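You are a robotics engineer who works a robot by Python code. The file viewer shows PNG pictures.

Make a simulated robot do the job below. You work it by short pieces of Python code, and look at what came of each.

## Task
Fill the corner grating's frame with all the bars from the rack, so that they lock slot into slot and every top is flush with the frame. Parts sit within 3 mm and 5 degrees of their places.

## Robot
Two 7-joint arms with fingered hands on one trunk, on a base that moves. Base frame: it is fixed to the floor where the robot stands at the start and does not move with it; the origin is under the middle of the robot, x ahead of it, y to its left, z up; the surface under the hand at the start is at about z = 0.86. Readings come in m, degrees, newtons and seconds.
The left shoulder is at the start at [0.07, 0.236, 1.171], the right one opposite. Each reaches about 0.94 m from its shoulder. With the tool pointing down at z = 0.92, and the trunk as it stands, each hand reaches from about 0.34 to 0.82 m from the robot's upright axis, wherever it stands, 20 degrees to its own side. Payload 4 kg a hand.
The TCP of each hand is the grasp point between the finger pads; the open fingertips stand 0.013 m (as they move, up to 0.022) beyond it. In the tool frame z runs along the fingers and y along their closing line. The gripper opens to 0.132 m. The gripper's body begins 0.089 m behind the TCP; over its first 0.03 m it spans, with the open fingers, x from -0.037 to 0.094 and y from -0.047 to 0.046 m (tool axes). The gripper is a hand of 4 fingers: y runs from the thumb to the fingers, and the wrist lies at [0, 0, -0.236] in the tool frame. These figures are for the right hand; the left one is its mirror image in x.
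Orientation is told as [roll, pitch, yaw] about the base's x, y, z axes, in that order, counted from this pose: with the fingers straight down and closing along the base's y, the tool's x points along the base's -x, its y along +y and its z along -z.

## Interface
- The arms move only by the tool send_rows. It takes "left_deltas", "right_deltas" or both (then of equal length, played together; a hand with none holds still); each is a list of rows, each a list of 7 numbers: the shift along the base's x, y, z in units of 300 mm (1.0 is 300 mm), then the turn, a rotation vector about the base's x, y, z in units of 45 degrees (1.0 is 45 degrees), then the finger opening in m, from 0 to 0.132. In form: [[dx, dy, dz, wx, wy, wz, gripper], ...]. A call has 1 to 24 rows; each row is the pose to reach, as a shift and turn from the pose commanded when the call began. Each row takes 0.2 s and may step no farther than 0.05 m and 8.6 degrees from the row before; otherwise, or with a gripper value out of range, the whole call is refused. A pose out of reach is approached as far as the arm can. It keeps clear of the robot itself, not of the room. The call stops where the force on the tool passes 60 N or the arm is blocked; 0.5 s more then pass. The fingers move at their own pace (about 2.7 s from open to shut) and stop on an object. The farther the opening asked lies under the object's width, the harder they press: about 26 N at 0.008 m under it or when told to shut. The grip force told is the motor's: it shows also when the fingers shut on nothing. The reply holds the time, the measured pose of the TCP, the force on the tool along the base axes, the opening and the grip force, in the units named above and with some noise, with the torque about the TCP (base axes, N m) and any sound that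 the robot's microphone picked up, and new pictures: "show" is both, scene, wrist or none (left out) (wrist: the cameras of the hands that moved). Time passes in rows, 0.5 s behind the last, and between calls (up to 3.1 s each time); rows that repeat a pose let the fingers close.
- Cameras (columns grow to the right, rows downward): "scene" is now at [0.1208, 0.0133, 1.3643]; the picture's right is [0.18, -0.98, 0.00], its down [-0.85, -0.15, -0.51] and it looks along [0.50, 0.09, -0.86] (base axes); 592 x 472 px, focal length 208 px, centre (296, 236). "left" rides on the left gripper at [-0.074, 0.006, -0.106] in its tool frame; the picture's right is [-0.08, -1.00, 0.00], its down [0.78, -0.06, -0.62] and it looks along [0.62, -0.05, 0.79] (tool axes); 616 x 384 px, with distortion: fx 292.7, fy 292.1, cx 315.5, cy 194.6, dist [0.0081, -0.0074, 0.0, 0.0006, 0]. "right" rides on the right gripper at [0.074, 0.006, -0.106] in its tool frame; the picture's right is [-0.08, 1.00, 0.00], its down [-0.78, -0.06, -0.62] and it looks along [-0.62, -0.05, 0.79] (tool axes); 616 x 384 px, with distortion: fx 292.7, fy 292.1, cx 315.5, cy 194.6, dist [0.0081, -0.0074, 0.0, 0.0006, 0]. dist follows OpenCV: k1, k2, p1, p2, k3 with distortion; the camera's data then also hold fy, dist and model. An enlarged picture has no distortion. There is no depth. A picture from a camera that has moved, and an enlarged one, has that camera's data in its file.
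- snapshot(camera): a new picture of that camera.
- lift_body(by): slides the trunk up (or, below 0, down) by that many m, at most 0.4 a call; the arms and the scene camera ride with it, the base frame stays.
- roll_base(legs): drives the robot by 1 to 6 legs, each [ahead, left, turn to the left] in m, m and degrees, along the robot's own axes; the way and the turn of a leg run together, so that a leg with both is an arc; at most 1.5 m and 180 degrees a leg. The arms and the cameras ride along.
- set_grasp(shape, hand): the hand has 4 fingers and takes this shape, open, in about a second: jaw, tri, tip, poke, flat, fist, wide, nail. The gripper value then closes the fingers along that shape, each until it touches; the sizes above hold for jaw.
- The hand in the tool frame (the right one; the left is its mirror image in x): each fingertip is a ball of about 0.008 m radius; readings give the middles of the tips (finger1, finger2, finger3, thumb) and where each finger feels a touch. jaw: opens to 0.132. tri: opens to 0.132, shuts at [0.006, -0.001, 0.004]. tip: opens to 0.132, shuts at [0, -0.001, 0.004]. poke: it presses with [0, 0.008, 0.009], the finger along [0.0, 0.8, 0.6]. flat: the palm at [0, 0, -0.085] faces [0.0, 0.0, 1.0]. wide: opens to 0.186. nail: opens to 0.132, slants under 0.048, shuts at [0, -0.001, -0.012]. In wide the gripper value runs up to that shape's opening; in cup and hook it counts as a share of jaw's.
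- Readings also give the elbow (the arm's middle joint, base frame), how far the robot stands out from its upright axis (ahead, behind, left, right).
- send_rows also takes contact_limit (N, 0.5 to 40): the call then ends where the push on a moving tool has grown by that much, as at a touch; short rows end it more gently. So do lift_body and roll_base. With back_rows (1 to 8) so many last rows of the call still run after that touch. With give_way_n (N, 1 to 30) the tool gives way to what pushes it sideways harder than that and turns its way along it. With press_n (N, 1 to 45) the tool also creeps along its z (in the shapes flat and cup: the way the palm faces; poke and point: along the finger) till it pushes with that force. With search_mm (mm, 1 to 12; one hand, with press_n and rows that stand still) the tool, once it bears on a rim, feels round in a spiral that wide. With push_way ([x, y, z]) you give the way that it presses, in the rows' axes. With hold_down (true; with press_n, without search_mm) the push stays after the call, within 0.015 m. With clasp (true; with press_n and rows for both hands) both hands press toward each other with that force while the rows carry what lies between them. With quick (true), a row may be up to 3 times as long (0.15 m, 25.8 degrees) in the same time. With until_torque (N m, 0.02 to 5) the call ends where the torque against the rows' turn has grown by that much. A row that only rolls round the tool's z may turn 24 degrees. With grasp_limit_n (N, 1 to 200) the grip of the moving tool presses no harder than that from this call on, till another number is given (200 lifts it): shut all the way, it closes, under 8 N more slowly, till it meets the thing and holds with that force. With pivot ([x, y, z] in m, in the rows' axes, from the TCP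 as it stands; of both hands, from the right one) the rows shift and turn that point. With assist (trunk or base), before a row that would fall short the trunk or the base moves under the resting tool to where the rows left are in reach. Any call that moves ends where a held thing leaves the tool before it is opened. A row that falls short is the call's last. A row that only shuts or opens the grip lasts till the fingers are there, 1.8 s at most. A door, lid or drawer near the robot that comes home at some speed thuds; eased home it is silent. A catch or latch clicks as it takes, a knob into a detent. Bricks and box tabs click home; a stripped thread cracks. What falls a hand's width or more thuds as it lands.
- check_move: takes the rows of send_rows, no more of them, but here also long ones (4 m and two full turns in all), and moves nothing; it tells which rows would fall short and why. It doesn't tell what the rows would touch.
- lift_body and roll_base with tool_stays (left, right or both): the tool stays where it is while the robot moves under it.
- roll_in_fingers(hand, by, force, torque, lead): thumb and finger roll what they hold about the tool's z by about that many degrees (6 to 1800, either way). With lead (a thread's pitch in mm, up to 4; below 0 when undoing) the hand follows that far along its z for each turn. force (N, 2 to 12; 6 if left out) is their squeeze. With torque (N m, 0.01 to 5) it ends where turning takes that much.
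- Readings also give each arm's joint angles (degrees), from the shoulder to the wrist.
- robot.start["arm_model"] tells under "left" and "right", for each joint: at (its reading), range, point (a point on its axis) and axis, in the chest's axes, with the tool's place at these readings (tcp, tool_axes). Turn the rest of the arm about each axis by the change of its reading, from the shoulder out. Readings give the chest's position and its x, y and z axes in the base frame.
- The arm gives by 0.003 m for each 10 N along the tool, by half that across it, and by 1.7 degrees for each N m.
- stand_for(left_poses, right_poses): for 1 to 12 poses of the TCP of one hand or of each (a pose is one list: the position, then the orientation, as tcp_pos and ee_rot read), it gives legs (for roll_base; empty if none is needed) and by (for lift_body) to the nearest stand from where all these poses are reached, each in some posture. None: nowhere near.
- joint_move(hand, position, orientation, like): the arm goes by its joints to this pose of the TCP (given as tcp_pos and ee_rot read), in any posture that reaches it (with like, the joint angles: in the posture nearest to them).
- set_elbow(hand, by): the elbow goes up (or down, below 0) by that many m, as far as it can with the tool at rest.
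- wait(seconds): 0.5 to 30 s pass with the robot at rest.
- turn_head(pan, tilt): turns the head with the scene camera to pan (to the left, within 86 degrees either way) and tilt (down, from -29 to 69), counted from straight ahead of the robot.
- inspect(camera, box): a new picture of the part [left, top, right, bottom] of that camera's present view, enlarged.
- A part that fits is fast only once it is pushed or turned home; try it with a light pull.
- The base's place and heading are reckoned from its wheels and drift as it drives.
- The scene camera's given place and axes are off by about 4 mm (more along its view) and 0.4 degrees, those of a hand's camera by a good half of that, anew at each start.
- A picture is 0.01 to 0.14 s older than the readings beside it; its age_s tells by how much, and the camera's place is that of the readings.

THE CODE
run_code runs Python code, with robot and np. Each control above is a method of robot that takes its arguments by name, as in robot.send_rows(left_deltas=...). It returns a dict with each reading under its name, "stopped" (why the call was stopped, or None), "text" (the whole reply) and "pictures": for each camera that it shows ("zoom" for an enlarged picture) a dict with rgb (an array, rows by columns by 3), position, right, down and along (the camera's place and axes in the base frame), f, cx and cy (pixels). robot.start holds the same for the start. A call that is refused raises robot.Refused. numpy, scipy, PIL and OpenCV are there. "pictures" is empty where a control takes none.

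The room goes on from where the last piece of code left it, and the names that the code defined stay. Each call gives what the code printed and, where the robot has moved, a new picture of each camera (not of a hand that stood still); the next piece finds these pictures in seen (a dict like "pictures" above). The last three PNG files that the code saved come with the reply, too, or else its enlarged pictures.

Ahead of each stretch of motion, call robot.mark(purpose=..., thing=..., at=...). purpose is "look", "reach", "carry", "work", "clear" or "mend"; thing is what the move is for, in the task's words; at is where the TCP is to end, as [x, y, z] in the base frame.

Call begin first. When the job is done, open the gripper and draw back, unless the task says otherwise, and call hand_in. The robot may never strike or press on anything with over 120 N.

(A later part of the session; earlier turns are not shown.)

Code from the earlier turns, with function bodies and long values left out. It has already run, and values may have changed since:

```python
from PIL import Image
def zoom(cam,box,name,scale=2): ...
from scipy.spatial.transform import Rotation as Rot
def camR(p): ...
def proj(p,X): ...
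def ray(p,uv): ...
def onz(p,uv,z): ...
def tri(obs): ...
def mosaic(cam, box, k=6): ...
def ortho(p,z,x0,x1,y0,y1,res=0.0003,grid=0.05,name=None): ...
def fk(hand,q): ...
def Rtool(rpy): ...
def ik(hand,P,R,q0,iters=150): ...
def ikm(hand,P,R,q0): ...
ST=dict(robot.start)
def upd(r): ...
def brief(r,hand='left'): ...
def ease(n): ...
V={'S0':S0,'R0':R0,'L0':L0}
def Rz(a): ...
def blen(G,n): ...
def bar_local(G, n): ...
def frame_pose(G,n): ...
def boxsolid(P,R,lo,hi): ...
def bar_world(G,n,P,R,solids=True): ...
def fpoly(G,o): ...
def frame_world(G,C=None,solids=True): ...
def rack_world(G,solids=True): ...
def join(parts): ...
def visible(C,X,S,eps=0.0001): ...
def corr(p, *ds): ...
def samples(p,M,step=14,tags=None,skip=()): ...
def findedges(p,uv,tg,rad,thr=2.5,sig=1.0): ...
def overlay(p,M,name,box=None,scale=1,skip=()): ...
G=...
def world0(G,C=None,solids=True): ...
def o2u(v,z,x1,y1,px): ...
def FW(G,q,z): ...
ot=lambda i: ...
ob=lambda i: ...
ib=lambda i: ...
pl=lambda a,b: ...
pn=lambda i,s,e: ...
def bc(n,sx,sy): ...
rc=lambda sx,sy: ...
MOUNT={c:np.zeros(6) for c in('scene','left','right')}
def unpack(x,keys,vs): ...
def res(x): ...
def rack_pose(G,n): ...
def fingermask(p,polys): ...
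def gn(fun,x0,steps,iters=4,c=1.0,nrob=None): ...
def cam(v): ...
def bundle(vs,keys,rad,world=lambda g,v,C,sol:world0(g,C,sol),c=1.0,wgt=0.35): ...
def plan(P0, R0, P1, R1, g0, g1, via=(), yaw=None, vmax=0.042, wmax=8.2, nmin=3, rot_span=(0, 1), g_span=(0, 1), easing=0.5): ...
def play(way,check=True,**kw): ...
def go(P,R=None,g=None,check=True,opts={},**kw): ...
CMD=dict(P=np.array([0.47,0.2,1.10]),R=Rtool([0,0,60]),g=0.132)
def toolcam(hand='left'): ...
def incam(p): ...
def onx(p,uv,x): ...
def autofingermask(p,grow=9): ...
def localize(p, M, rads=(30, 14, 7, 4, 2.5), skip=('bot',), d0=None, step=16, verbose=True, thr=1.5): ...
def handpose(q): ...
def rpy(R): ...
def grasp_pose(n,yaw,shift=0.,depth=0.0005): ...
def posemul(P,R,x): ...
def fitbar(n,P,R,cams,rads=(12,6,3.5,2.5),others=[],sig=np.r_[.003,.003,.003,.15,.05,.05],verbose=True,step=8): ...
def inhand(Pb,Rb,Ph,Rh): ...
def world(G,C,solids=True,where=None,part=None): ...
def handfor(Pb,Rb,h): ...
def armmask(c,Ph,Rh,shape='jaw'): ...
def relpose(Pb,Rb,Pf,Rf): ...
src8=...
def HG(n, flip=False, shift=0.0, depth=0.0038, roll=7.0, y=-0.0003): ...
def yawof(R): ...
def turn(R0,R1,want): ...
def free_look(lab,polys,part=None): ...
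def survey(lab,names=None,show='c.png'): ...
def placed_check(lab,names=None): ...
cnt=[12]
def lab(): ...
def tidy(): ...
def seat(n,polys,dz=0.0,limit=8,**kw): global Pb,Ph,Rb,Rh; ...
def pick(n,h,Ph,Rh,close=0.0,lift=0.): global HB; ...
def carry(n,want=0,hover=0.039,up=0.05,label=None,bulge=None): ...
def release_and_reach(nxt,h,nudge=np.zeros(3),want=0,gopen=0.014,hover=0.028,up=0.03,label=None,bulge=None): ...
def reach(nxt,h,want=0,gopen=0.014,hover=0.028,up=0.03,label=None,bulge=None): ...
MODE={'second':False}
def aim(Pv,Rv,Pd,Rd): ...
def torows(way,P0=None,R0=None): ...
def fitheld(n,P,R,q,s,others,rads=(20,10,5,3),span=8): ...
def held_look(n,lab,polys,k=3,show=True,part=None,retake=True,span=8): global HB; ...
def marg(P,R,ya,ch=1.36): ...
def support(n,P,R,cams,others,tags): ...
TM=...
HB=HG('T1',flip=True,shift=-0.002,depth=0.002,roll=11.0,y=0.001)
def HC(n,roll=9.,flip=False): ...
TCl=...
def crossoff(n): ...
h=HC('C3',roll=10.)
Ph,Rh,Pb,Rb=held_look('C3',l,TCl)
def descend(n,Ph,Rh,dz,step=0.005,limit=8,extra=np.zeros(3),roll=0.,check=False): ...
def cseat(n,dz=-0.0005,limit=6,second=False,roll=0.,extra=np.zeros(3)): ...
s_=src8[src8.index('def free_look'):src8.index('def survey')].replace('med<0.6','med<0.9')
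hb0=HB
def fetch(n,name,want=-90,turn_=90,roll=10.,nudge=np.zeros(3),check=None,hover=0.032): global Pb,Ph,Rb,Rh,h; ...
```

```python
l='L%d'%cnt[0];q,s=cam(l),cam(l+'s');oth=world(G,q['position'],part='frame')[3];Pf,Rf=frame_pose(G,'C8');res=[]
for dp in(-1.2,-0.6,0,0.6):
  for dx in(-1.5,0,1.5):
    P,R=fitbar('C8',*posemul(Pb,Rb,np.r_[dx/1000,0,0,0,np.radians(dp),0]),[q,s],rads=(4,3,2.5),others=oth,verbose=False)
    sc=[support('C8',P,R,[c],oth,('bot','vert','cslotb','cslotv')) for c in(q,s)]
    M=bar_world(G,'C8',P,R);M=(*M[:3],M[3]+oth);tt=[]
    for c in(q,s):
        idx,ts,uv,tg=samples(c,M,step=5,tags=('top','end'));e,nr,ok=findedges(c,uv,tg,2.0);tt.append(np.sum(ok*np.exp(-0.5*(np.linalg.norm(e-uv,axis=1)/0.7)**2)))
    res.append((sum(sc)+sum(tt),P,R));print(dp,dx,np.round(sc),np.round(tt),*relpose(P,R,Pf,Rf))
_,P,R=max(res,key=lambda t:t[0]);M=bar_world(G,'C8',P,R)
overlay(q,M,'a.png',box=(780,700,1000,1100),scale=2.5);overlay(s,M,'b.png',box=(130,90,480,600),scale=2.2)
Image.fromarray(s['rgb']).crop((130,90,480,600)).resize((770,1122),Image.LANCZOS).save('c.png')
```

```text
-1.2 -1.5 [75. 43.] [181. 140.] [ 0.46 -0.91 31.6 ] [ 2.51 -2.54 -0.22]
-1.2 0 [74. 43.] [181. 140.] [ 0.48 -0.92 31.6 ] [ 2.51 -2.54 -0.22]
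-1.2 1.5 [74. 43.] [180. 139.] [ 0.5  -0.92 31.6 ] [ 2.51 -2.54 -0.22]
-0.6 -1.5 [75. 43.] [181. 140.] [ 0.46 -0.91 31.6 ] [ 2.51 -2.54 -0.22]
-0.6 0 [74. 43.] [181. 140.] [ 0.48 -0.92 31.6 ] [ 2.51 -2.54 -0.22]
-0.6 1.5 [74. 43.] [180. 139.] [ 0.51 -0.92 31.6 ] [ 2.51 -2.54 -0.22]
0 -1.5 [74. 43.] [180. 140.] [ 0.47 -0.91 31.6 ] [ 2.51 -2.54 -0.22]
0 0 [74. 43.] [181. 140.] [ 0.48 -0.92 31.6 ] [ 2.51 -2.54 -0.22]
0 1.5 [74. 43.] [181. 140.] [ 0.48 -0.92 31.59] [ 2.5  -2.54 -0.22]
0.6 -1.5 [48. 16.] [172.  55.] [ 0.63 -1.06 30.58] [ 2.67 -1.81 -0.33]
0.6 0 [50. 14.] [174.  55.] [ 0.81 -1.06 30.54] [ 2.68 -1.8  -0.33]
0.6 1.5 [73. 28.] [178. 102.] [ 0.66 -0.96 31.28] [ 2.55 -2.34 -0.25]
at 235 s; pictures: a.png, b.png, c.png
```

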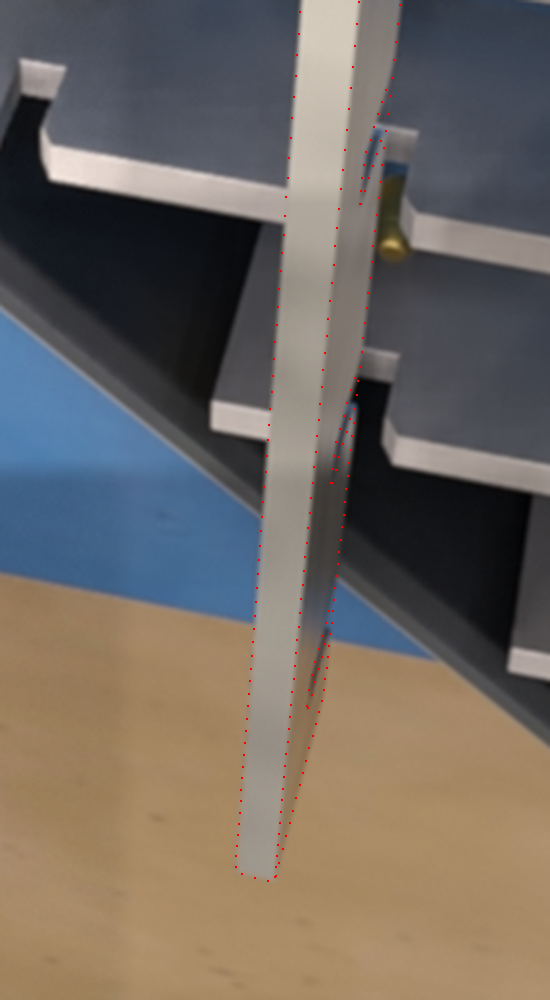

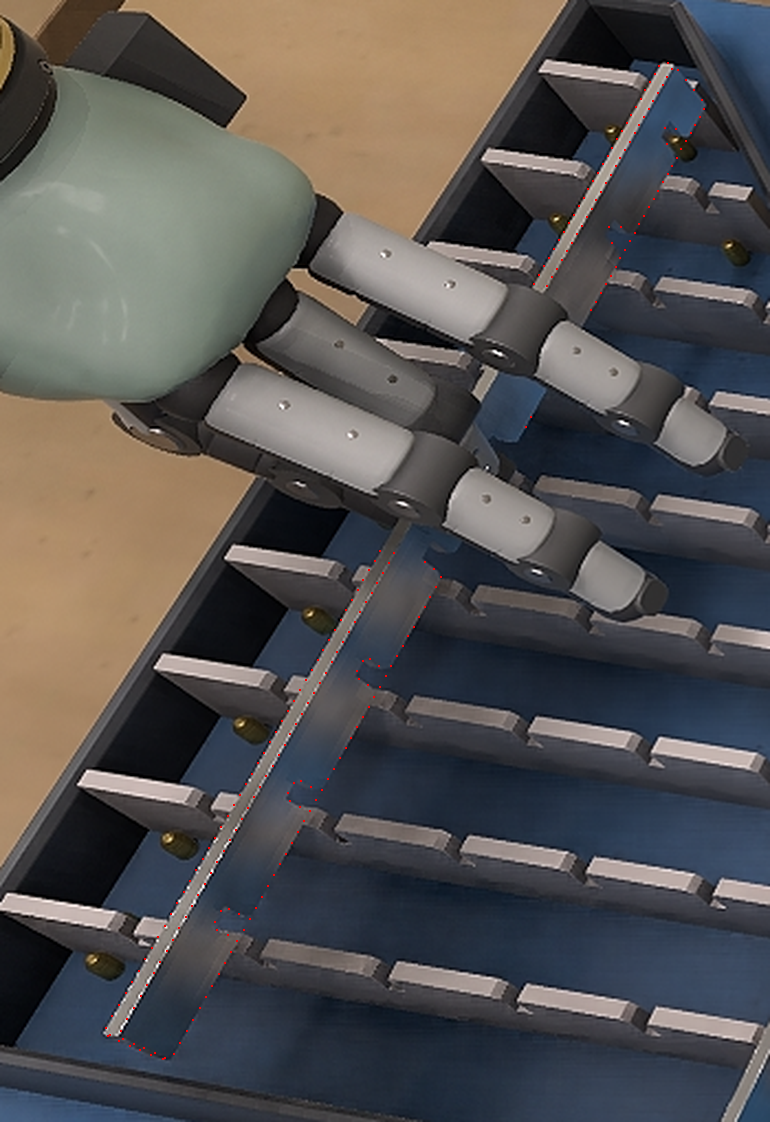

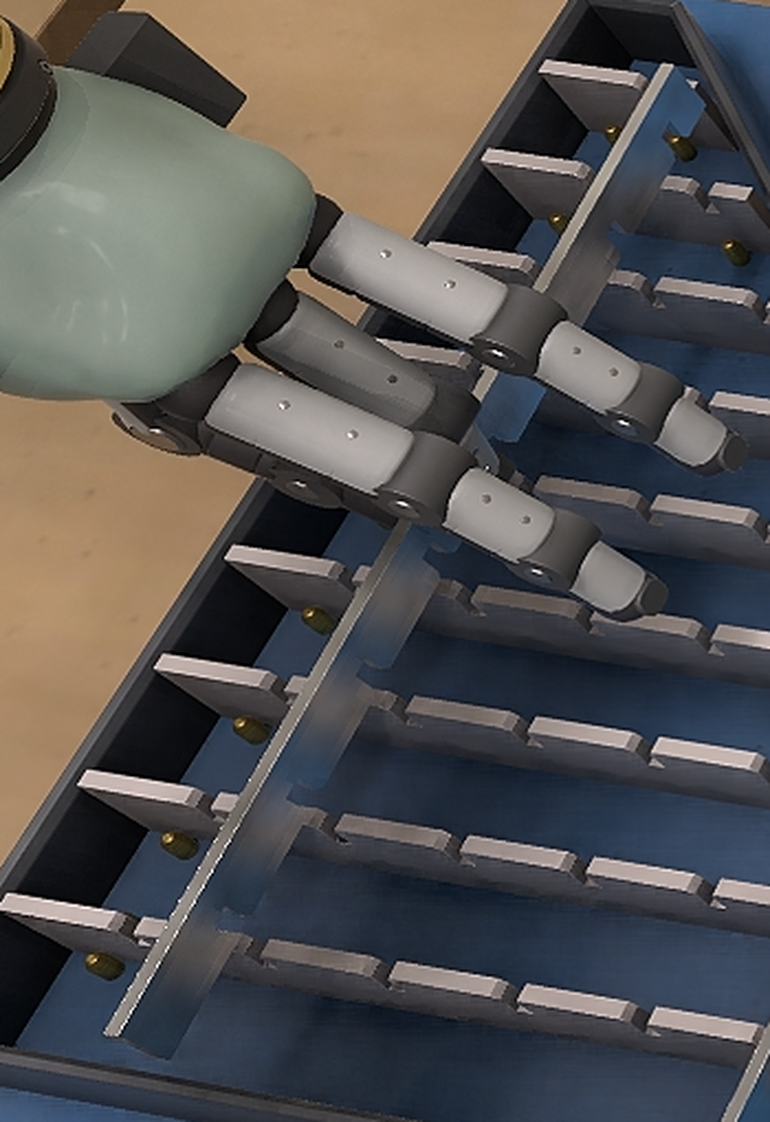

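```python
fitheld0=fitheld
def fullscore(n,P,R,cams,oth):
    sc=support(n,P,R,cams,oth,('bot','vert','cslotb','cslotv','slotb','slotv'));M=bar_world(G,n,P,R);M=(*M[:3],M[3]+oth)
    for c in cams:
        idx,ts,uv,tg=samples(c,M,step=5,tags=('top','end'))
        if len(uv):e,nr,ok=findedges(c,uv,tg,2.0);sc+=np.sum(ok*np.exp(-0.5*(np.linalg.norm(e-uv,axis=1)/0.7)**2))
    return sc
def fitheld(n,P,R,q,s,others,**kw):
    P,R=fitheld0(n,P,R,q,s,others,**kw);res=[]
    for dp in(-1.5,-0.7,0,0.7,1.5):
        for dz in(-1.2,0,1.2):
            a=fitbar(n,*posemul(P,R,np.r_[0,0,dz/1000,0,np.radians(dp),0]),[q,s],rads=(4,3,2.5),others=others,verbose=False);res.append((fullscore(n,*a,[q,s],others),a))
    print(' scores',sorted([int(x[0]) for x in res])[::-1]);return max(res,key=lambda t:t[0])[1]
Pb,Rb=P,R;HB=inhand(Pb,Rb,Ph,Rh);hb0=HB
r=cseat('C8',dz=0.0235);print(Rot.from_matrix(hb0[1].T@HB[1]).as_rotvec(degrees=True))
```

```text
t 235.9 stop None | [0.4117, 0.592, 0.9103] [12.6, -2.7, -179.4] F [-0.5, 0.3, -2.4] T [0.01, 0.0, 0.03] w 0.0024 26.2 q [81.5, 76.1, -109.6, 69.7, -66.4, 19.7, -4.2] chest [0.0051, 0.0021, 1.3692]
loc n 1034 med 0.28 d [ 0.17 -0.61  0.65  0.6  -0.43  0.64]
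loc n 1052 med 0.21 d [-0.37 -0.22  0.06 -0.34  0.42  0.15]
 roll scan best -0.4 (103), other 1.2 (6)
bar C8 n [340, 154] med 0.13 inl 0.93 sd [0.4  0.04 0.17 0.2  0.1  0.03]
 scores [424, 423, 423, 423, 423, 423, 423, 423, 423, 422, 411, 318, 298, 275, 257]
 bar-target [-1.31  0.05 23.62] [-0.8  -0.27  0.34] | in hand [-3.98  1.17 -1.15] roll 11.7 | hand-cmd [-0.8 -0.5 -0.1] [0.02 0.07 0.17]
[None, [0.0, 0.0018, 0.0027], None, [0.0005, -0.0021, 0.0037]]
[-0.5528 -0.2099  0.0472]
at 236 s; pictures: scene, left, a.png
```

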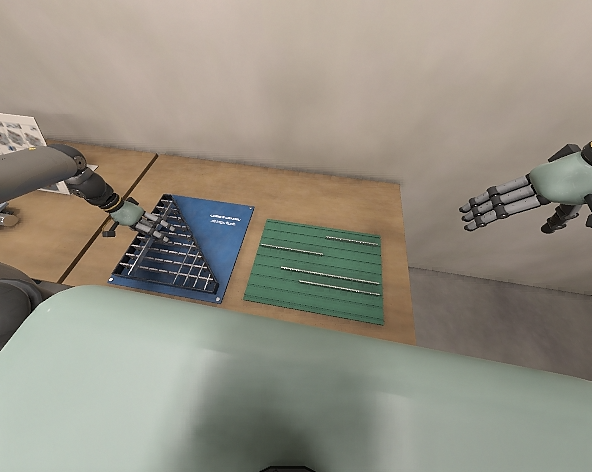

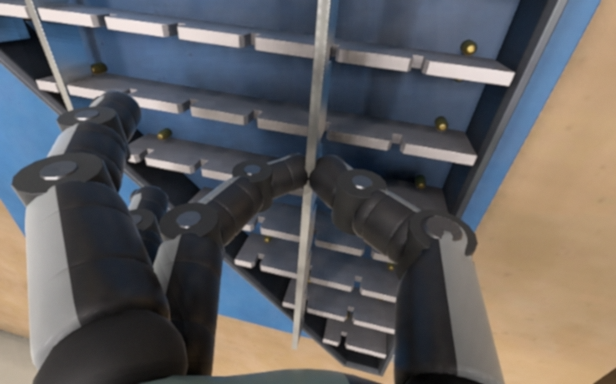

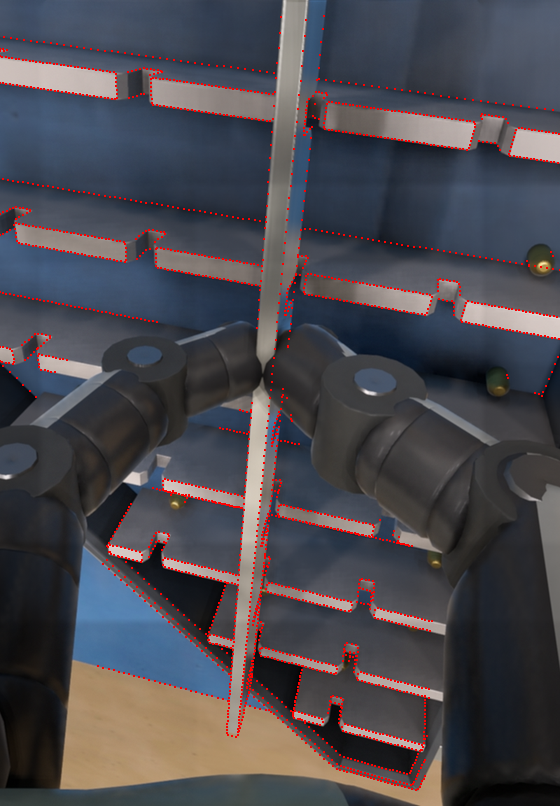

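```python
def aim(Pv,Rv,Pd,Rd):
    e=Pv-CMD['P'];w=Rot.from_matrix(Rd@Rv.T).as_rotvec()
    if MODE['second']:e2=e*[0.7,0.9,1];w=w*0.7
    else:
        e2=np.array([0.0001+0.45*e[0],e[1]*(0.8 if abs(e[1])<0.001 else 0.6),-0.0004+0.25*(e[2]+0.0004)]);w[2]*=0.75
    return Pd-e2,Rot.from_rotvec(w).as_matrix()@CMD['R']
r=cseat('C8',second=True)
```

```text
t 237.5 stop None | [0.4133, 0.5918, 0.8867] [12.0, -2.9, -179.9] F [-2.5, -0.3, 1.9] T [0.03, 0.01, 0.01] w 0.0024 26.1 q [78.0, 73.7, -110.0, 67.1, -62.9, 20.4, -4.1] chest [0.005, 0.002, 1.3692]
loc n 902 med 0.49 d [ 0.27  0.13  0.57 -0.83 -1.6   1.3 ]
loc n 1031 med 0.23 d [-0.3  -0.03 -0.11 -0.23  0.45  0.16]
 roll scan best 0.3 (50), other 2.2 (5)
bar C8 n [255, 124] med 0.14 inl 0.97 sd [0.4  0.05 0.18 0.26 0.1  0.03]
 scores [375, 375, 375, 375, 375, 375, 375, 375, 375, 329, 267, 265, 248, 236, 235]
 bar-target [ 0.27 -0.03 -0.06] [-0.22 -0.02  0.14] | in hand [-4.13  1.45 -1.43] roll 11.8 | hand-cmd [ 0.  -0.3  0. ] [-0.1   0.09 -0.06]
[None, [-0.0006, 0.0027, 0.003], None, [0.0006, -0.0008, 0.0026]]
at 237 s; pictures: scene, left, a.png
```

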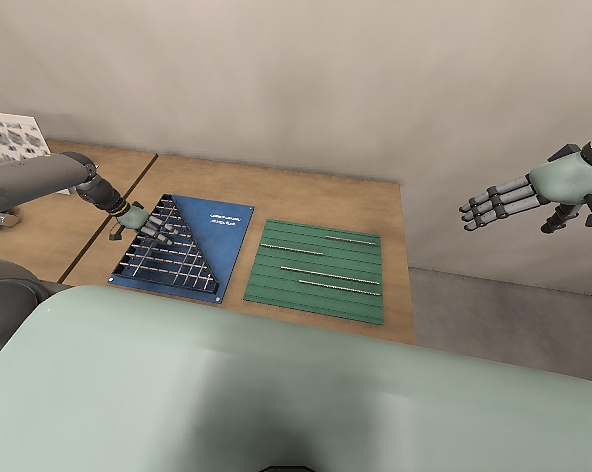

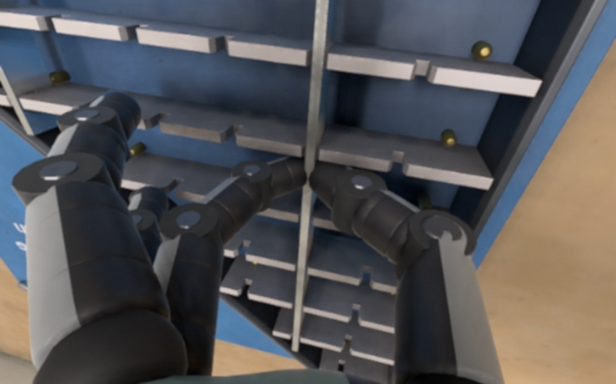

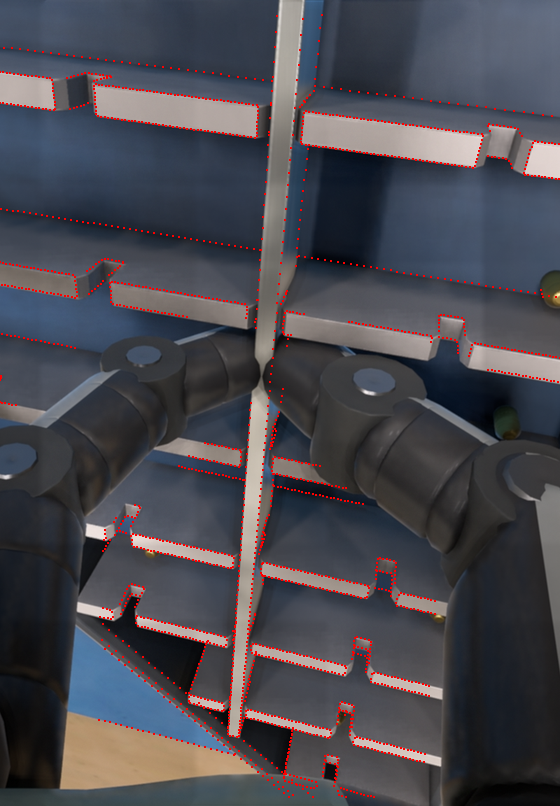

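```python
def fetch(n,name,want=-90,turn_=90,roll=10.5,nudge=np.zeros(3),check=None,hover=0.030,pitch=0.,roll_after=None):
    global Ph,Rh,Pb,Rb,h,HB
    h=HC(n,roll=roll)
    r=release_and_reach(n,h,nudge=nudge,want=want,gopen=0.011,hover=0.028,label=name+' cross bar on the rack')
    l=lab();Ph,Rh=free_look(l,TM);P0,R0=handpose(corr(V[l],MOUNT['left']));Pr=(P0+np.array(ST['left_tcp_pos']))/2
    print(' vision-reading',((Ph-Pr)*1000).round(1))
    if np.abs(Ph-Pr).max()>0.0025:Ph,Rh=Pr+[-0.0004,0,-0.0003],R0;print(' using readings')
    r=pick(n,h,Ph,Rh)
    if roll_after:HB=HC(n,roll=roll_after)
    HB=(HB[0],HB[1]@Rot.from_euler('y',pitch,degrees=True).as_matrix())
    r=carry(n,want=turn_,hover=hover,up=0.052,label=name+' cross bar, to its slots in the frame')
    l=lab();Ph,Rh,Pb,Rb=held_look(n,l,TCl);placed_check(l,check);print(crossoff(n))
fetch('C7','seven-slot',check=['T9','T8','T7','T6','T5','T4','T3','C8'],pitch=1.0)
```

```text
t 239.0 stop None | [0.4147, 0.5907, 0.8853] [11.9, -2.9, -180.0] F [0.5, -0.1, -0.1] T [-0.02, 0.01, -0.03] w 0.0105 0.1 q [77.9, 73.6, -110.0, 66.8, -62.9, 20.5, -4.2] chest [0.0053, 0.0018, 1.3692]
t 244.2 stop None | [0.3463, -0.0939, 0.9032] [10.4, 0.0, 90.3] F [-0.8, -1.4, -0.2] T [-0.01, -0.01, 0.02] w 0.0108 0.0 q [81.3, -5.2, -109.7, 90.8, -70.0, 1.2, 6.2] chest [0.0038, -0.0026, 1.3712]
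loc n 1041 med 0.38 d [-1.18  0.13  0.19 -0.7   0.1   0.54]
 hand-cmd [-1.6  0.3 -0. ] [ 0.01 -0.12  0.03]
 vision-reading [-1.3 -0.1 -0.4]
t 246.6 stop None | [0.3454, -0.0947, 0.8758] [10.5, -0.1, 90.2] F [0.2, 0.5, -0.5] T [0.01, 0.0, -0.02] w 0.0018 25.9 q [78.7, -6.3, -112.0, 86.9, -68.0, 0.1, 3.6] chest [0.0038, -0.0027, 1.3711]
 touch [None, [0.0001, 0.0027, 0.004], None, [-0.0002, -0.0024, 0.0033]]
 rows 20
t 251.7 stop None | [0.3883, 0.5536, 0.9133] [10.5, 0.9, -180.2] F [0.8, 1.0, -3.0] T [-0.01, -0.01, 0.01] w 0.0014 26.7 q [82.4, 84.6, -110.1, 87.8, -60.7, 10.7, 3.4] chest [0.003, 0.0016, 1.3739]
 touch [None, [0.0011, 0.0021, 0.0048], None, [-0.0003, -0.0021, 0.003]]
loc n 1308 med 0.46 d [ 0.38 -0.95 -0.04  0.05 -2.19  0.77]
loc n 1049 med 0.24 d [-0.3  -0.09 -0.14 -0.45  0.38  0.29]
 roll scan best -0.1 (110), other -8.0 (15)
bar C7 n [356, 136] med 0.14 inl 0.94 sd [0.27 0.04 0.18 0.19 0.11 0.03]
 scores [426, 426, 426, 426, 426, 426, 426, 426, 426, 426, 426, 390, 338, 311, 310]
 bar-target [-1.04 -0.4  26.11] [ 0.02 -0.2  -0.36] | in hand [ 2.21  0.69 -0.68] roll 10.5 | hand-cmd [ 0.3 -0.4 -3.3] [ 0.05  0.16 -0.31]
  placed T9 [ 0.32 -0.1   0.21] [ 0.03 -0.06 -0.01]
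  placed T8 [0.18 0.07 0.02] [ 0.06 -0.07 -0.07]
  placed T7 [ 0.39  0.06 -0.09] [ 0.3  -0.   -0.07]
  placed T6 [ 0.01 -0.2  -0.09] [ 0.41  0.05 -0.08]
  placed T5 [-0.34  0.04 -0.02] [ 0.56  0.01 -0.06]
  placed T4 [-0.32 -0.   -0.04] [ 0.74 -0.01 -0.06]
  placed T3 [ 0.2  -0.19 -0.  ] [ 0.1  -0.   -0.12]
  placed C8 [ 0.26 -0.01 -0.11] [-0.11 -0.02  0.14]
[-0.0001 -0.      0.    ]
at 252 s; pictures: scene, left, a.png, b.png
```

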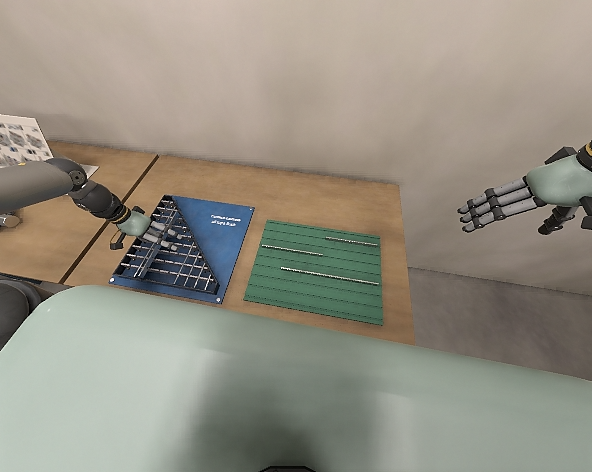

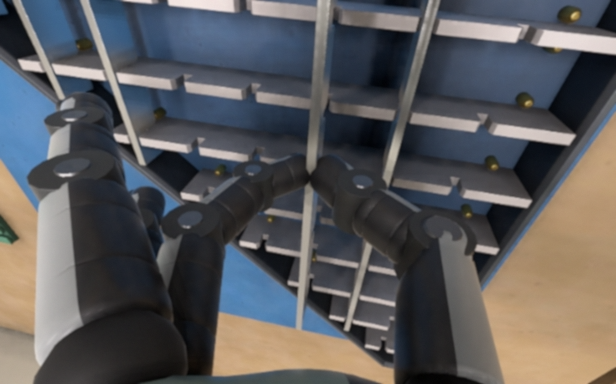

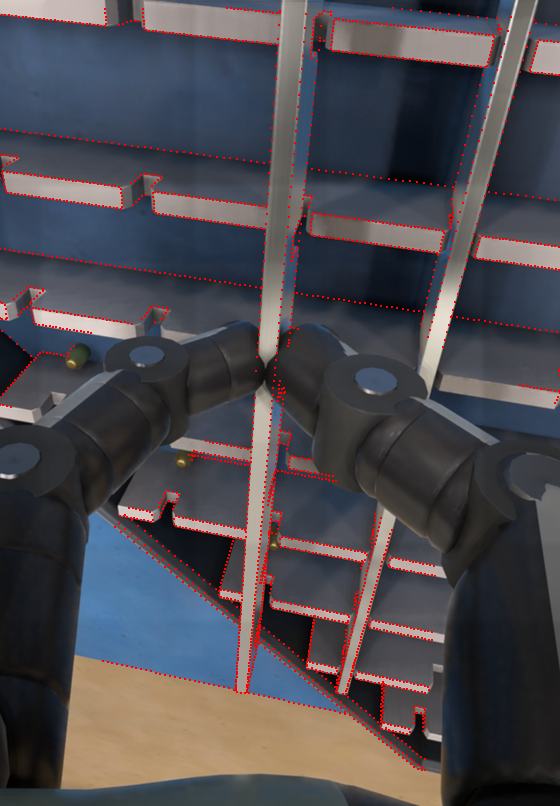

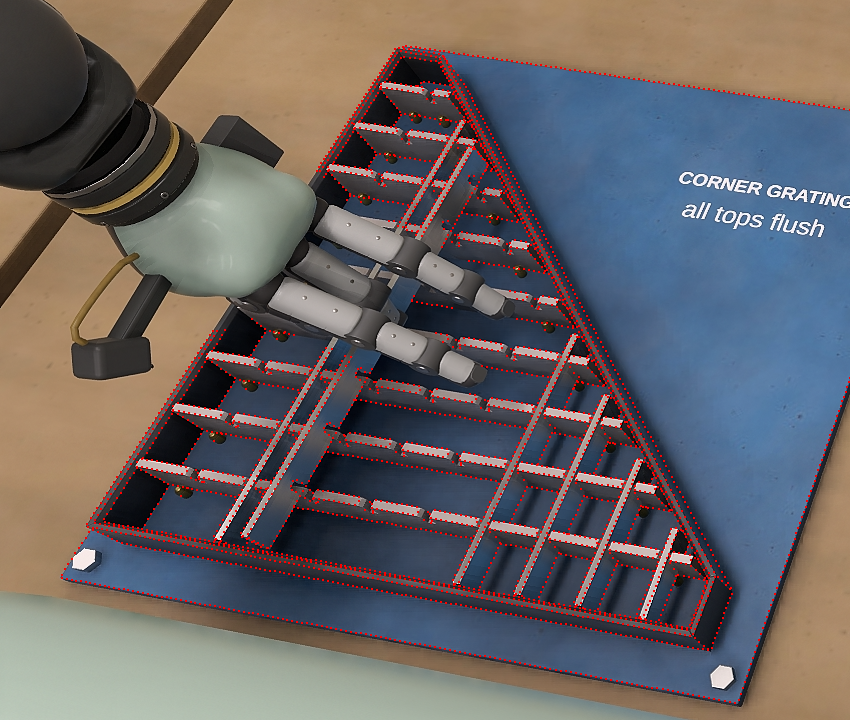

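```python
r=cseat('C7',dz=-0.0003)
```

```text
t 253.5 stop None | [0.3894, 0.5536, 0.8891] [10.5, 0.8, -179.4] F [0.2, 1.7, -0.5] T [0.02, -0.01, 0.0] w 0.0014 26.0 q [79.0, 82.4, -111.2, 85.5, -56.2, 11.3, 4.3] chest [0.0029, 0.0019, 1.3739]
loc n 1257 med 0.33 d [ 0.06 -0.02  1.66 -0.28 -0.66  2.15]
loc n 1008 med 0.18 d [-0.27 -0.01 -0.15 -0.23  0.3   0.19]
 roll scan best -0.1 (58), other -7.7 (17)
bar C7 n [289, 108] med 0.17 inl 0.96 sd [0.31 0.04 0.21 0.23 0.12 0.03]
 scores [373, 372, 372, 372, 372, 372, 372, 372, 372, 372, 372, 288, 279, 275, 273]
 bar-target [-0.29 -0.3   0.92] [ 0.07 -0.66  0.14] | in hand [ 2.16  0.6  -0.62] roll 10.5 | hand-cmd [ 0.1 -0.7  0.2] [ 0.05  0.04 -0.02]
[None, [-0.0004, 0.0022, 0.0037], None, [-0.0002, -0.0024, 0.0029]]
at 254 s; pictures: scene, left, a.png
```

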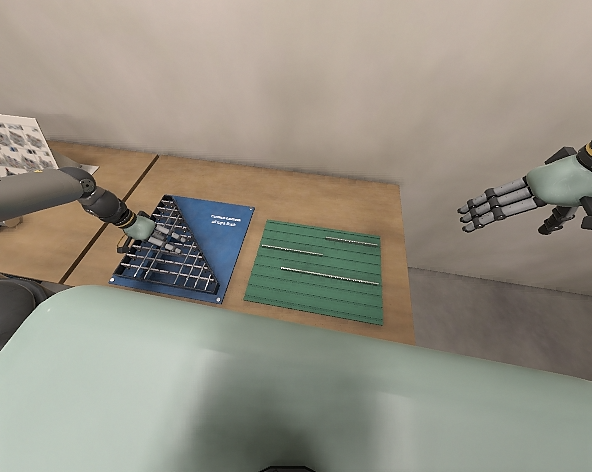

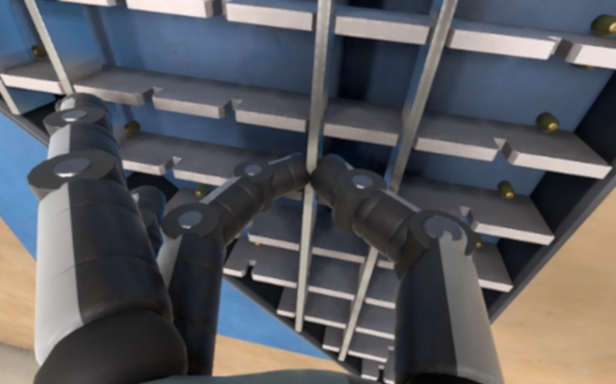

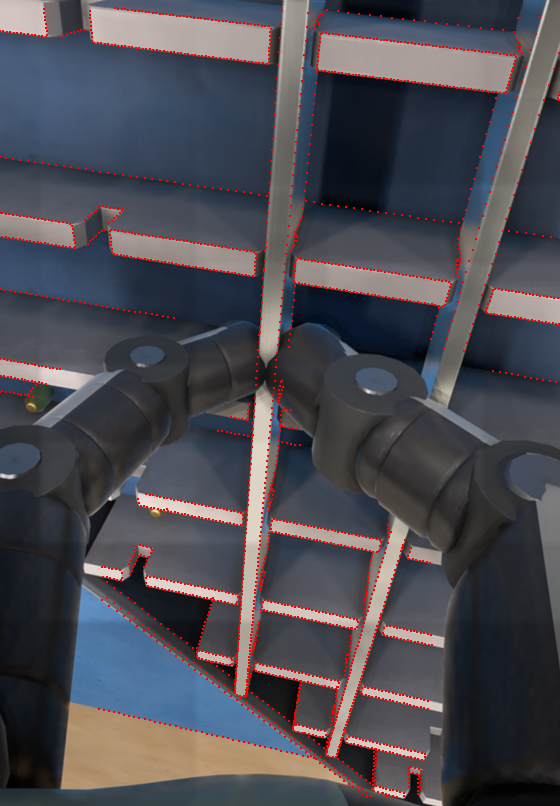

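```python
fetch('C9','nine-slot',nudge=np.array([0,0,-0.0014]),check=['T9','T8','T7','T6','T5','T4','T3','T2','T1','C8','C7'],pitch=1.2,hover=0.031)
```

```text
t 255.7 stop None | [0.3899, 0.5557, 0.8871] [10.5, 0.8, -179.5] F [-1.1, -1.6, -1.3] T [0.01, -0.01, 0.02] w 0.011 0.1 q [78.8, 82.3, -111.3, 85.1, -55.9, 11.5, 4.1] chest [0.0027, 0.0013, 1.3739]
t 260.3 stop None | [0.3834, -0.0587, 0.9045] [10.7, 0.2, 90.2] F [-0.1, 0.7, 0.2] T [0.0, 0.04, 0.02] w 0.0115 0.1 q [82.4, 0.0, -110.8, 89.5, -68.9, 3.1, -0.3] chest [0.0046, -0.0034, 1.3737]
loc n 1239 med 0.37 d [-0.34 -1.01 -0.19 -0.64 -1.31  0.32]
 hand-cmd [-1.4 -1.6  1.5] [-0.17  0.14 -0.05]
 vision-reading [-0.6  0.1 -0.5]
t 262.9 stop None | [0.385, -0.0569, 0.8753] [10.2, -0.4, 90.3] F [0.9, -1.0, -1.2] T [0.04, 0.03, 0.03] w 0.0003 26.0 q [79.8, -1.3, -113.1, 85.8, -67.2, 1.5, -2.3] chest [0.0045, -0.0034, 1.3737]
 touch [None, [0.0, 0.0021, 0.004], None, [0.0, -0.0018, 0.0028]]
 rows 21
t 268.2 stop None | [0.4226, 0.6273, 0.9164] [10.2, 1.1, -179.8] F [-1.5, 0.9, -1.5] T [0.0, 0.01, 0.03] w 0.0 25.9 q [85.2, 76.1, -115.7, 65.6, -61.6, 21.2, -7.5] chest [0.0043, 0.0012, 1.3753]
 touch [None, [0.0002, 0.0017, 0.004], None, [-0.0005, -0.0017, 0.0033]]
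loc n 1110 med 0.39 d [ 0.19 -0.33 -0.38 -0.46 -1.24  0.75]
loc n 1121 med 0.20 d [-0.29 -0.09 -0.04 -0.28  0.28  0.26]
 roll scan best -0.1 (119), other -7.7 (23)
bar C9 n [352, 187] med 0.17 inl 0.93 sd [0.28 0.04 0.16 0.21 0.08 0.03]
 scores [468, 468, 468, 468, 468, 468, 467, 458, 344, 322, 321, 312, 304, 301, 269]
 bar-target [-0.99  1.27 28.95] [ 0.3   0.07 -0.25] | in hand [ 3.9   0.47 -0.46] roll 10.5 | hand-cmd [-1.3  1.1 -1.3] [ 0.26  0.1  -0.17]
  placed T9 [ 0.32 -0.09  0.21] [ 0.11 -0.06 -0.01]
  placed T8 [0.2  0.13 0.04] [ 0.17 -0.06 -0.04]
  placed T7 [0.37 0.05 0.09] [ 0.08 -0.02 -0.05]
  placed T6 [-0.02 -0.25  0.11] [ 0.24 -0.   -0.07]
  placed T5 [-0.11  0.06  0.03] [ 0.44  0.01 -0.01]
  placed T4 [-0.19  0.02 -0.01] [ 0.58 -0.02 -0.05]
  placed T3 [ 0.05 -0.21  0.04] [ 0.74 -0.01 -0.1 ]
  placed T2 [ 0.04 -0.31  0.12] [ 1.14 -0.01  0.04]
  placed T1 [-0.22 -0.18  0.05] [ 0.7  -0.    0.02]
  placed C8 [ 0.22 -0.06 -0.09] [-0.31 -0.01  0.11]
  placed C7 [-0.24 -0.31 -0.08] [-0.24 -0.02  0.12]
[-0.0001 -0.0001  0.    ]
at 268 s; pictures: scene, left, a.png, b.png
```

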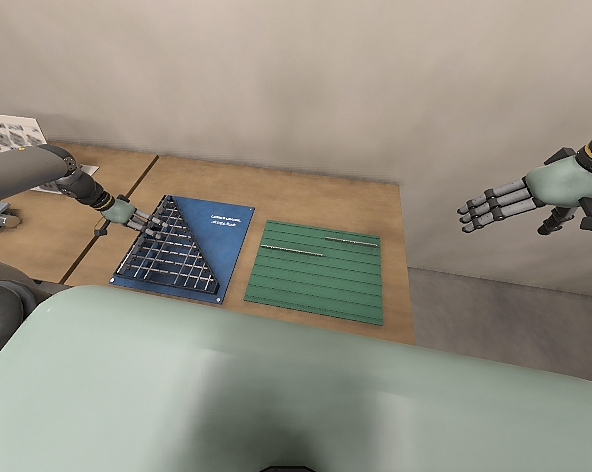

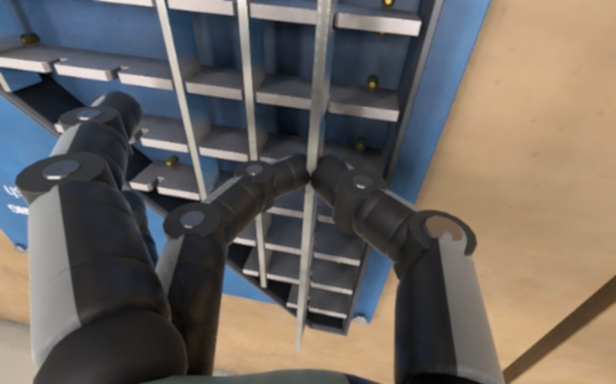

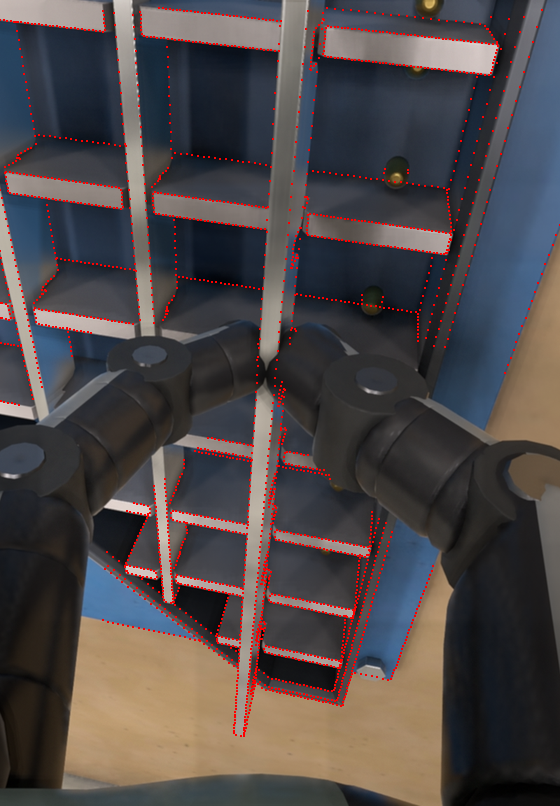

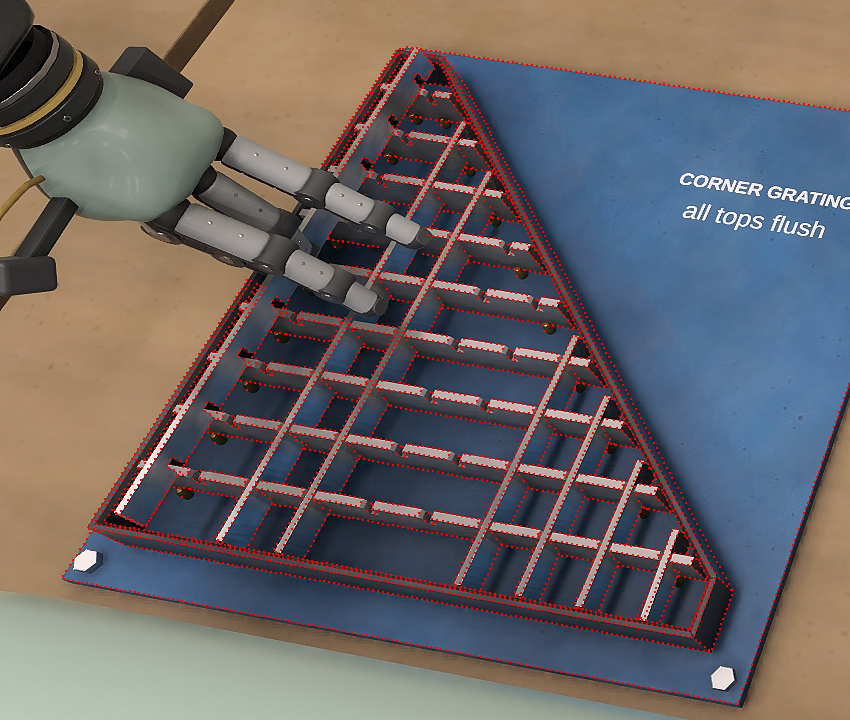

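```python
r=cseat('C9',dz=-0.0006)
```

```text
t 270.0 stop None | [0.4238, 0.6269, 0.8884] [10.8, 1.2, -179.5] F [-3.4, 1.0, 1.4] T [-0.01, 0.02, -0.02] w 0.0 26.3 q [79.8, 73.0, -115.8, 61.6, -56.6, 24.2, -6.1] chest [0.0029, 0.0011, 1.3765]
loc n 1101 med 0.31 d [ 0.5   0.5  -0.26 -0.88 -1.35  1.16]
loc n 1106 med 0.18 d [-0.32 -0.12 -0.12 -0.3   0.38 -0.01]
 roll scan best 0.3 (60), other -7.7 (20)
bar C9 n [267, 143] med 0.15 inl 0.96 sd [0.34 0.04 0.18 0.26 0.09 0.03]
 scores [409, 409, 409, 409, 408, 408, 408, 292, 290, 280, 270, 267, 259, 236, 231]
 bar-target [ 0.31 -0.28 -0.06] [-0.13 -0.    0.11] | in hand [ 3.58  0.53 -0.79] roll 10.8 | hand-cmd [ 0.2  0.4 -0.4] [-0.11  0.22  0.14]
[None, [0.0004, 0.0018, 0.004], None, [0.0002, -0.0024, 0.0027]]
at 270 s; pictures: scene, left, a.png
```

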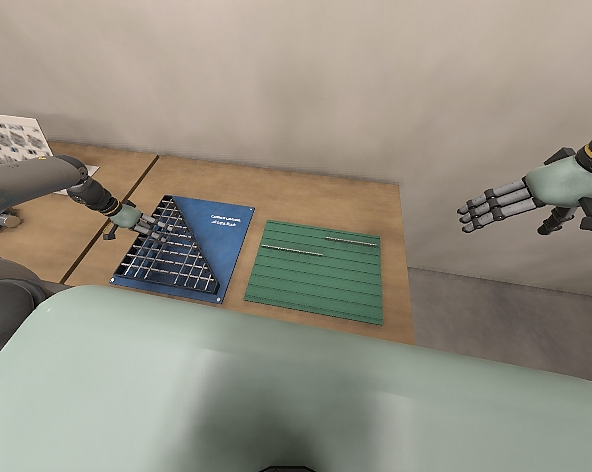

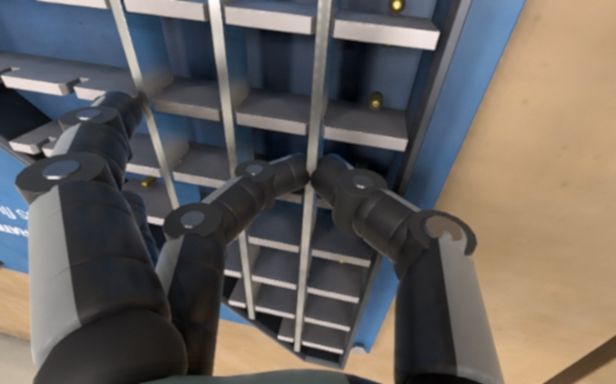

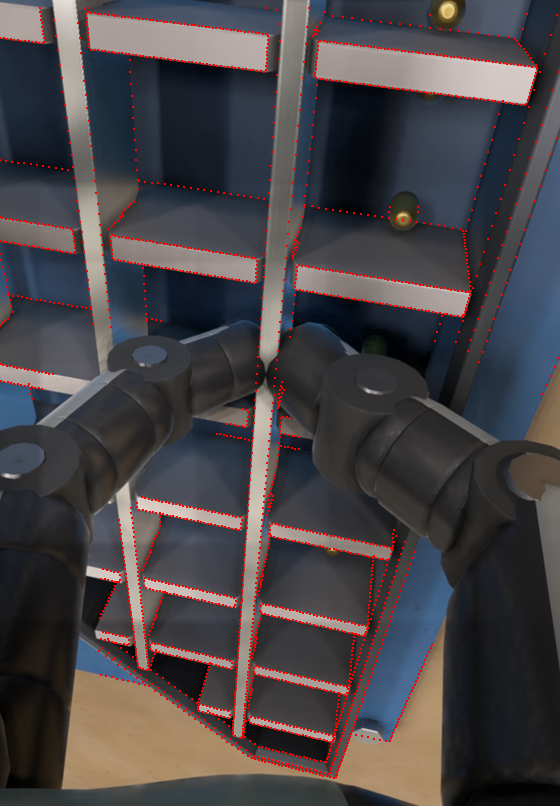

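```python
fetch('C6','six-slot',check=['T9','T8','T7','T6','T5','T4','C9'],pitch=-1.8,hover=0.030)
```

```text
t 272.8 stop None | [0.4239, 0.6263, 0.8875] [10.8, 1.2, -179.5] F [0.4, -0.7, 0.8] T [-0.01, 0.0, -0.02] w 0.0111 0.1 q [79.9, 73.3, -115.6, 62.1, -56.6, 23.9, -6.1] chest [0.0032, 0.0003, 1.3757]
t 277.2 stop None | [0.4605, 0.0812, 0.9021] [10.6, 0.0, 90.6] F [-0.5, 0.6, -0.9] T [-0.01, 0.0, -0.01] w 0.0099 0.0 q [84.6, 17.9, -112.9, 89.5, -68.6, 5.0, -17.9] chest [0.0042, -0.0011, 1.3771]
loc n 1217 med 0.36 d [-0.13  0.11  0.01 -1.01  0.42  0.32]
 hand-cmd [-0.4  0.7 -1.3] [0.1  0.18 0.3 ]
 vision-reading [-0.6 -0.3 -0.5]
t 279.7 stop None | [0.4616, 0.0799, 0.8749] [10.4, 0.2, 90.1] F [0.5, -0.4, 0.4] T [-0.02, 0.01, 0.02] w 0.0006 25.9 q [82.1, 16.8, -114.2, 86.5, -66.4, 3.5, -20.0] chest [0.0043, -0.0013, 1.377]
 touch [None, [0.0002, 0.002, 0.0031], None, [-0.0001, -0.0017, 0.0028]]
 rows 17
t 284.5 stop None | [0.3795, 0.5183, 0.9193] [10.5, -1.9, -179.6] F [0.3, -0.4, -1.2] T [0.0, -0.01, 0.02] w 0.0005 25.7 q [81.9, 84.1, -108.8, 93.8, -63.2, 8.0, 9.7] chest [0.0034, 0.0004, 1.3762]
 touch [None, [-0.0002, 0.0021, 0.0037], None, [-0.0009, -0.0018, 0.003]]
loc n 1510 med 0.34 d [ 1.17 -0.09  0.5   0.46 -1.27  0.74]
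loc n 1009 med 0.19 d [-0.18 -0.21 -0.19 -0.44  0.23  0.17]
 roll scan best -1.4 (90), other -8.0 (10)
bar C6 n [354, 111] med 0.15 inl 0.90 sd [0.35 0.04 0.2  0.19 0.14 0.03]
 scores [382, 382, 382, 382, 382, 382, 382, 382, 382, 382, 382, 382, 381, 287, 278]
 bar-target [ 0.05 -0.99 30.69] [-1.24  0.26  0.15] | in hand [-5.2   0.77 -0.51] roll 9.2 | hand-cmd [ 0.9 -0.9  1.3] [0.02 0.08 0.03]
  placed T9 [ 0.29 -0.    0.23] [ 0.18 -0.05 -0.03]
  placed T8 [ 0.14  0.13 -0.02] [ 0.1  -0.04 -0.04]
  placed T7 [0.33 0.08 0.02] [ 0.32 -0.01 -0.04]
  placed T6 [-0.   -0.15  0.05] [ 0.41  0.   -0.09]
  placed T5 [-0.08  0.05  0.07] [ 0.65  0.01 -0.  ]
  placed T4 [-0.1  -0.09  0.11] [ 0.71 -0.01 -0.01]
  placed C9 [ 0.36 -0.41  0.03] [ 0.44 -0.01  0.11]
[-0.     -0.0001  0.    ]
at 285 s; pictures: scene, left, a.png, b.png
```

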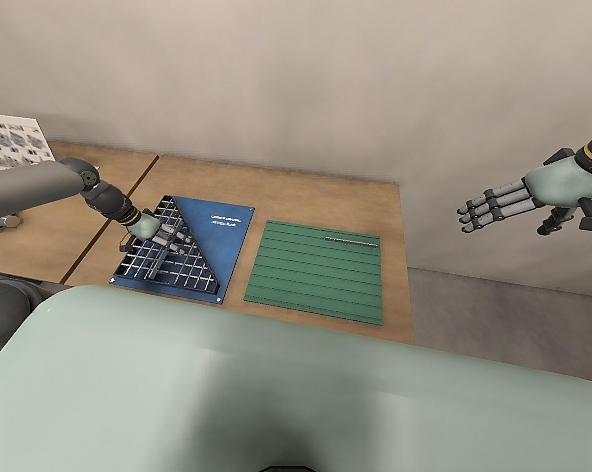

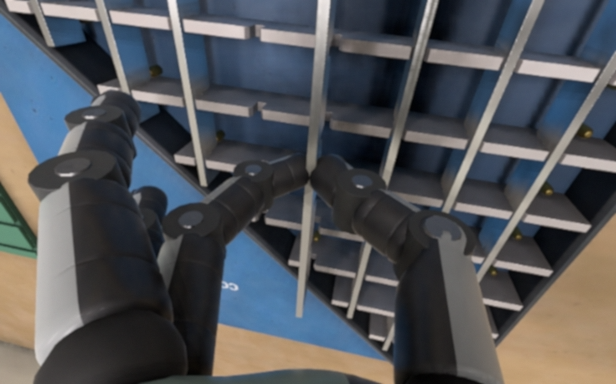

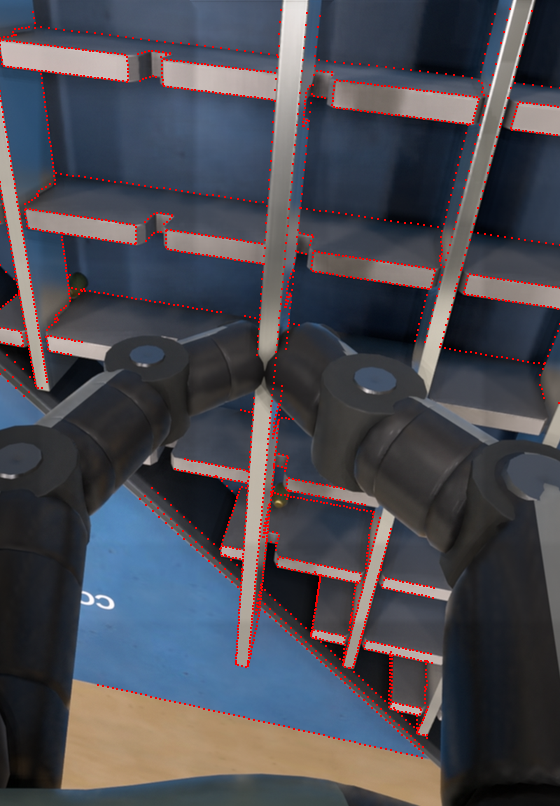

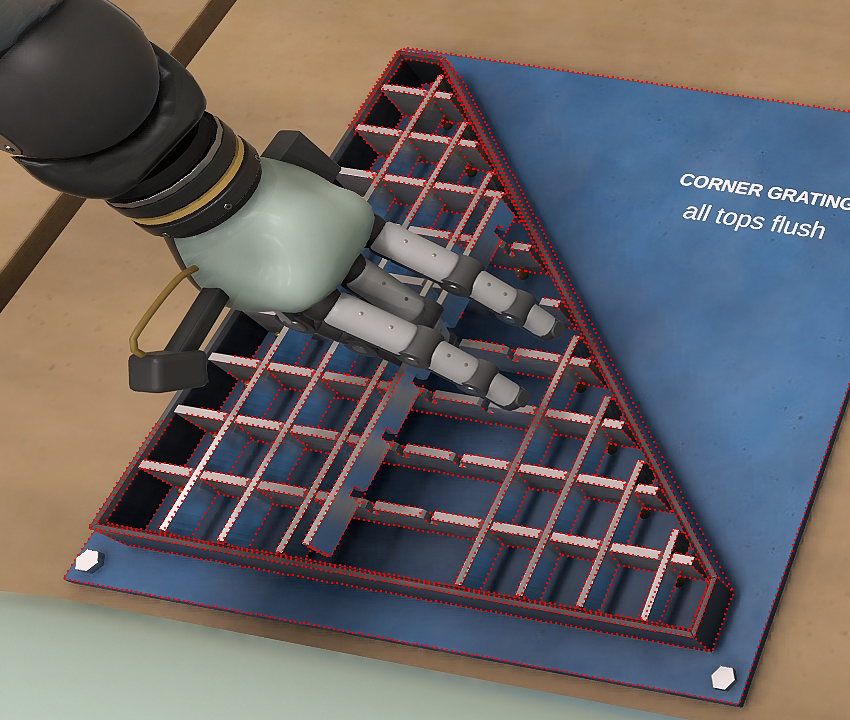

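```python
r=cseat('C6',dz=-0.0005,roll=-0.8)
for roll in(10,8,6,4,2):
    P,R=handfor(*rack_pose(G,'C5'),HC('C5',roll=roll))
    way=[(CMD['P']+[0,0,.04],CMD['R'],0.0),(P+[0,0,.04],R,0.),(P+[0,0,.02],R,0.),(P,R,0.)]
    print(roll,robot.check_move(left_deltas=torows(way))['text'].split('\n')[0][:200],marg(P,R,90,1.375))
```

```text
t 286.5 stop None | [0.3789, 0.5186, 0.8874] [9.9, -1.6, -179.6] F [0.4, -1.1, -0.8] T [0.04, 0.01, -0.04] w 0.0005 26.3 q [78.0, 82.0, -110.3, 91.5, -57.6, 7.6, 9.6] chest [0.0035, 0.0003, 1.3761]
loc n 1430 med 0.26 d [ 0.67 -0.12  0.22  0.34 -1.22  1.56]
loc n 942 med 0.16 d [-0.22 -0.15 -0.16 -0.31  0.32  0.16]
 roll scan best -0.1 (52), other -6.7 (15)
bar C6 n [281, 92] med 0.19 inl 0.96 sd [0.41 0.04 0.23 0.24 0.16 0.04]
 scores [338, 338, 338, 337, 337, 337, 337, 337, 337, 337, 337, 337, 337, 337, 250]
 bar-target [-0.21  0.1  -0.02] [-0.62 -0.06  0.25] | in hand [-5.27  0.84 -0.5 ] roll 9.3 | hand-cmd [ 0.4 -0.6  0.5] [ 0.13 -0.01  0.14]
[None, [-0.0002, 0.0028, 0.0039], None, [0.0003, -0.0021, 0.0035]]
10 left hand would fall short: row 2, 3, 4 (row 2: joint 2 at its end (1 is at the shoulder); short by 0.016 m and 2.0 degrees; the last pose is in reach with the trunk moved by -0.15 m; with assist the  -8(j4 32 j7 -2)
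8 left hand would fall short: row 2, 3, 4 (row 2: joint 2 at its end (1 is at the shoulder); short by 0.01 m and 1.0 degrees; the last pose is in reach with the trunk moved by -0.1 m; with assist the ro -6(j4 37 j7 -1)
6 left hand would fall short: row 2, 3, 4 (row 2: joint 2 at its end (1 is at the shoulder); short by 0.003 m and 0.0 degrees; the last pose is in reach with the trunk moved by -0.1 m; with assist the r -5(j4 37 j7 -7)
4 left hand would fall short: row 3, 4 (row 3: joint 2 at its end (1 is at the shoulder); short by 0.004 m and 0.0 degrees; the last pose is in reach with the trunk moved by -0.05 m; with assist the rob -3(j4 36 j7 -14)
2 every row is in reach -1(j4 34 j7 -23)
at 287 s; pictures: scene, left, a.png
```

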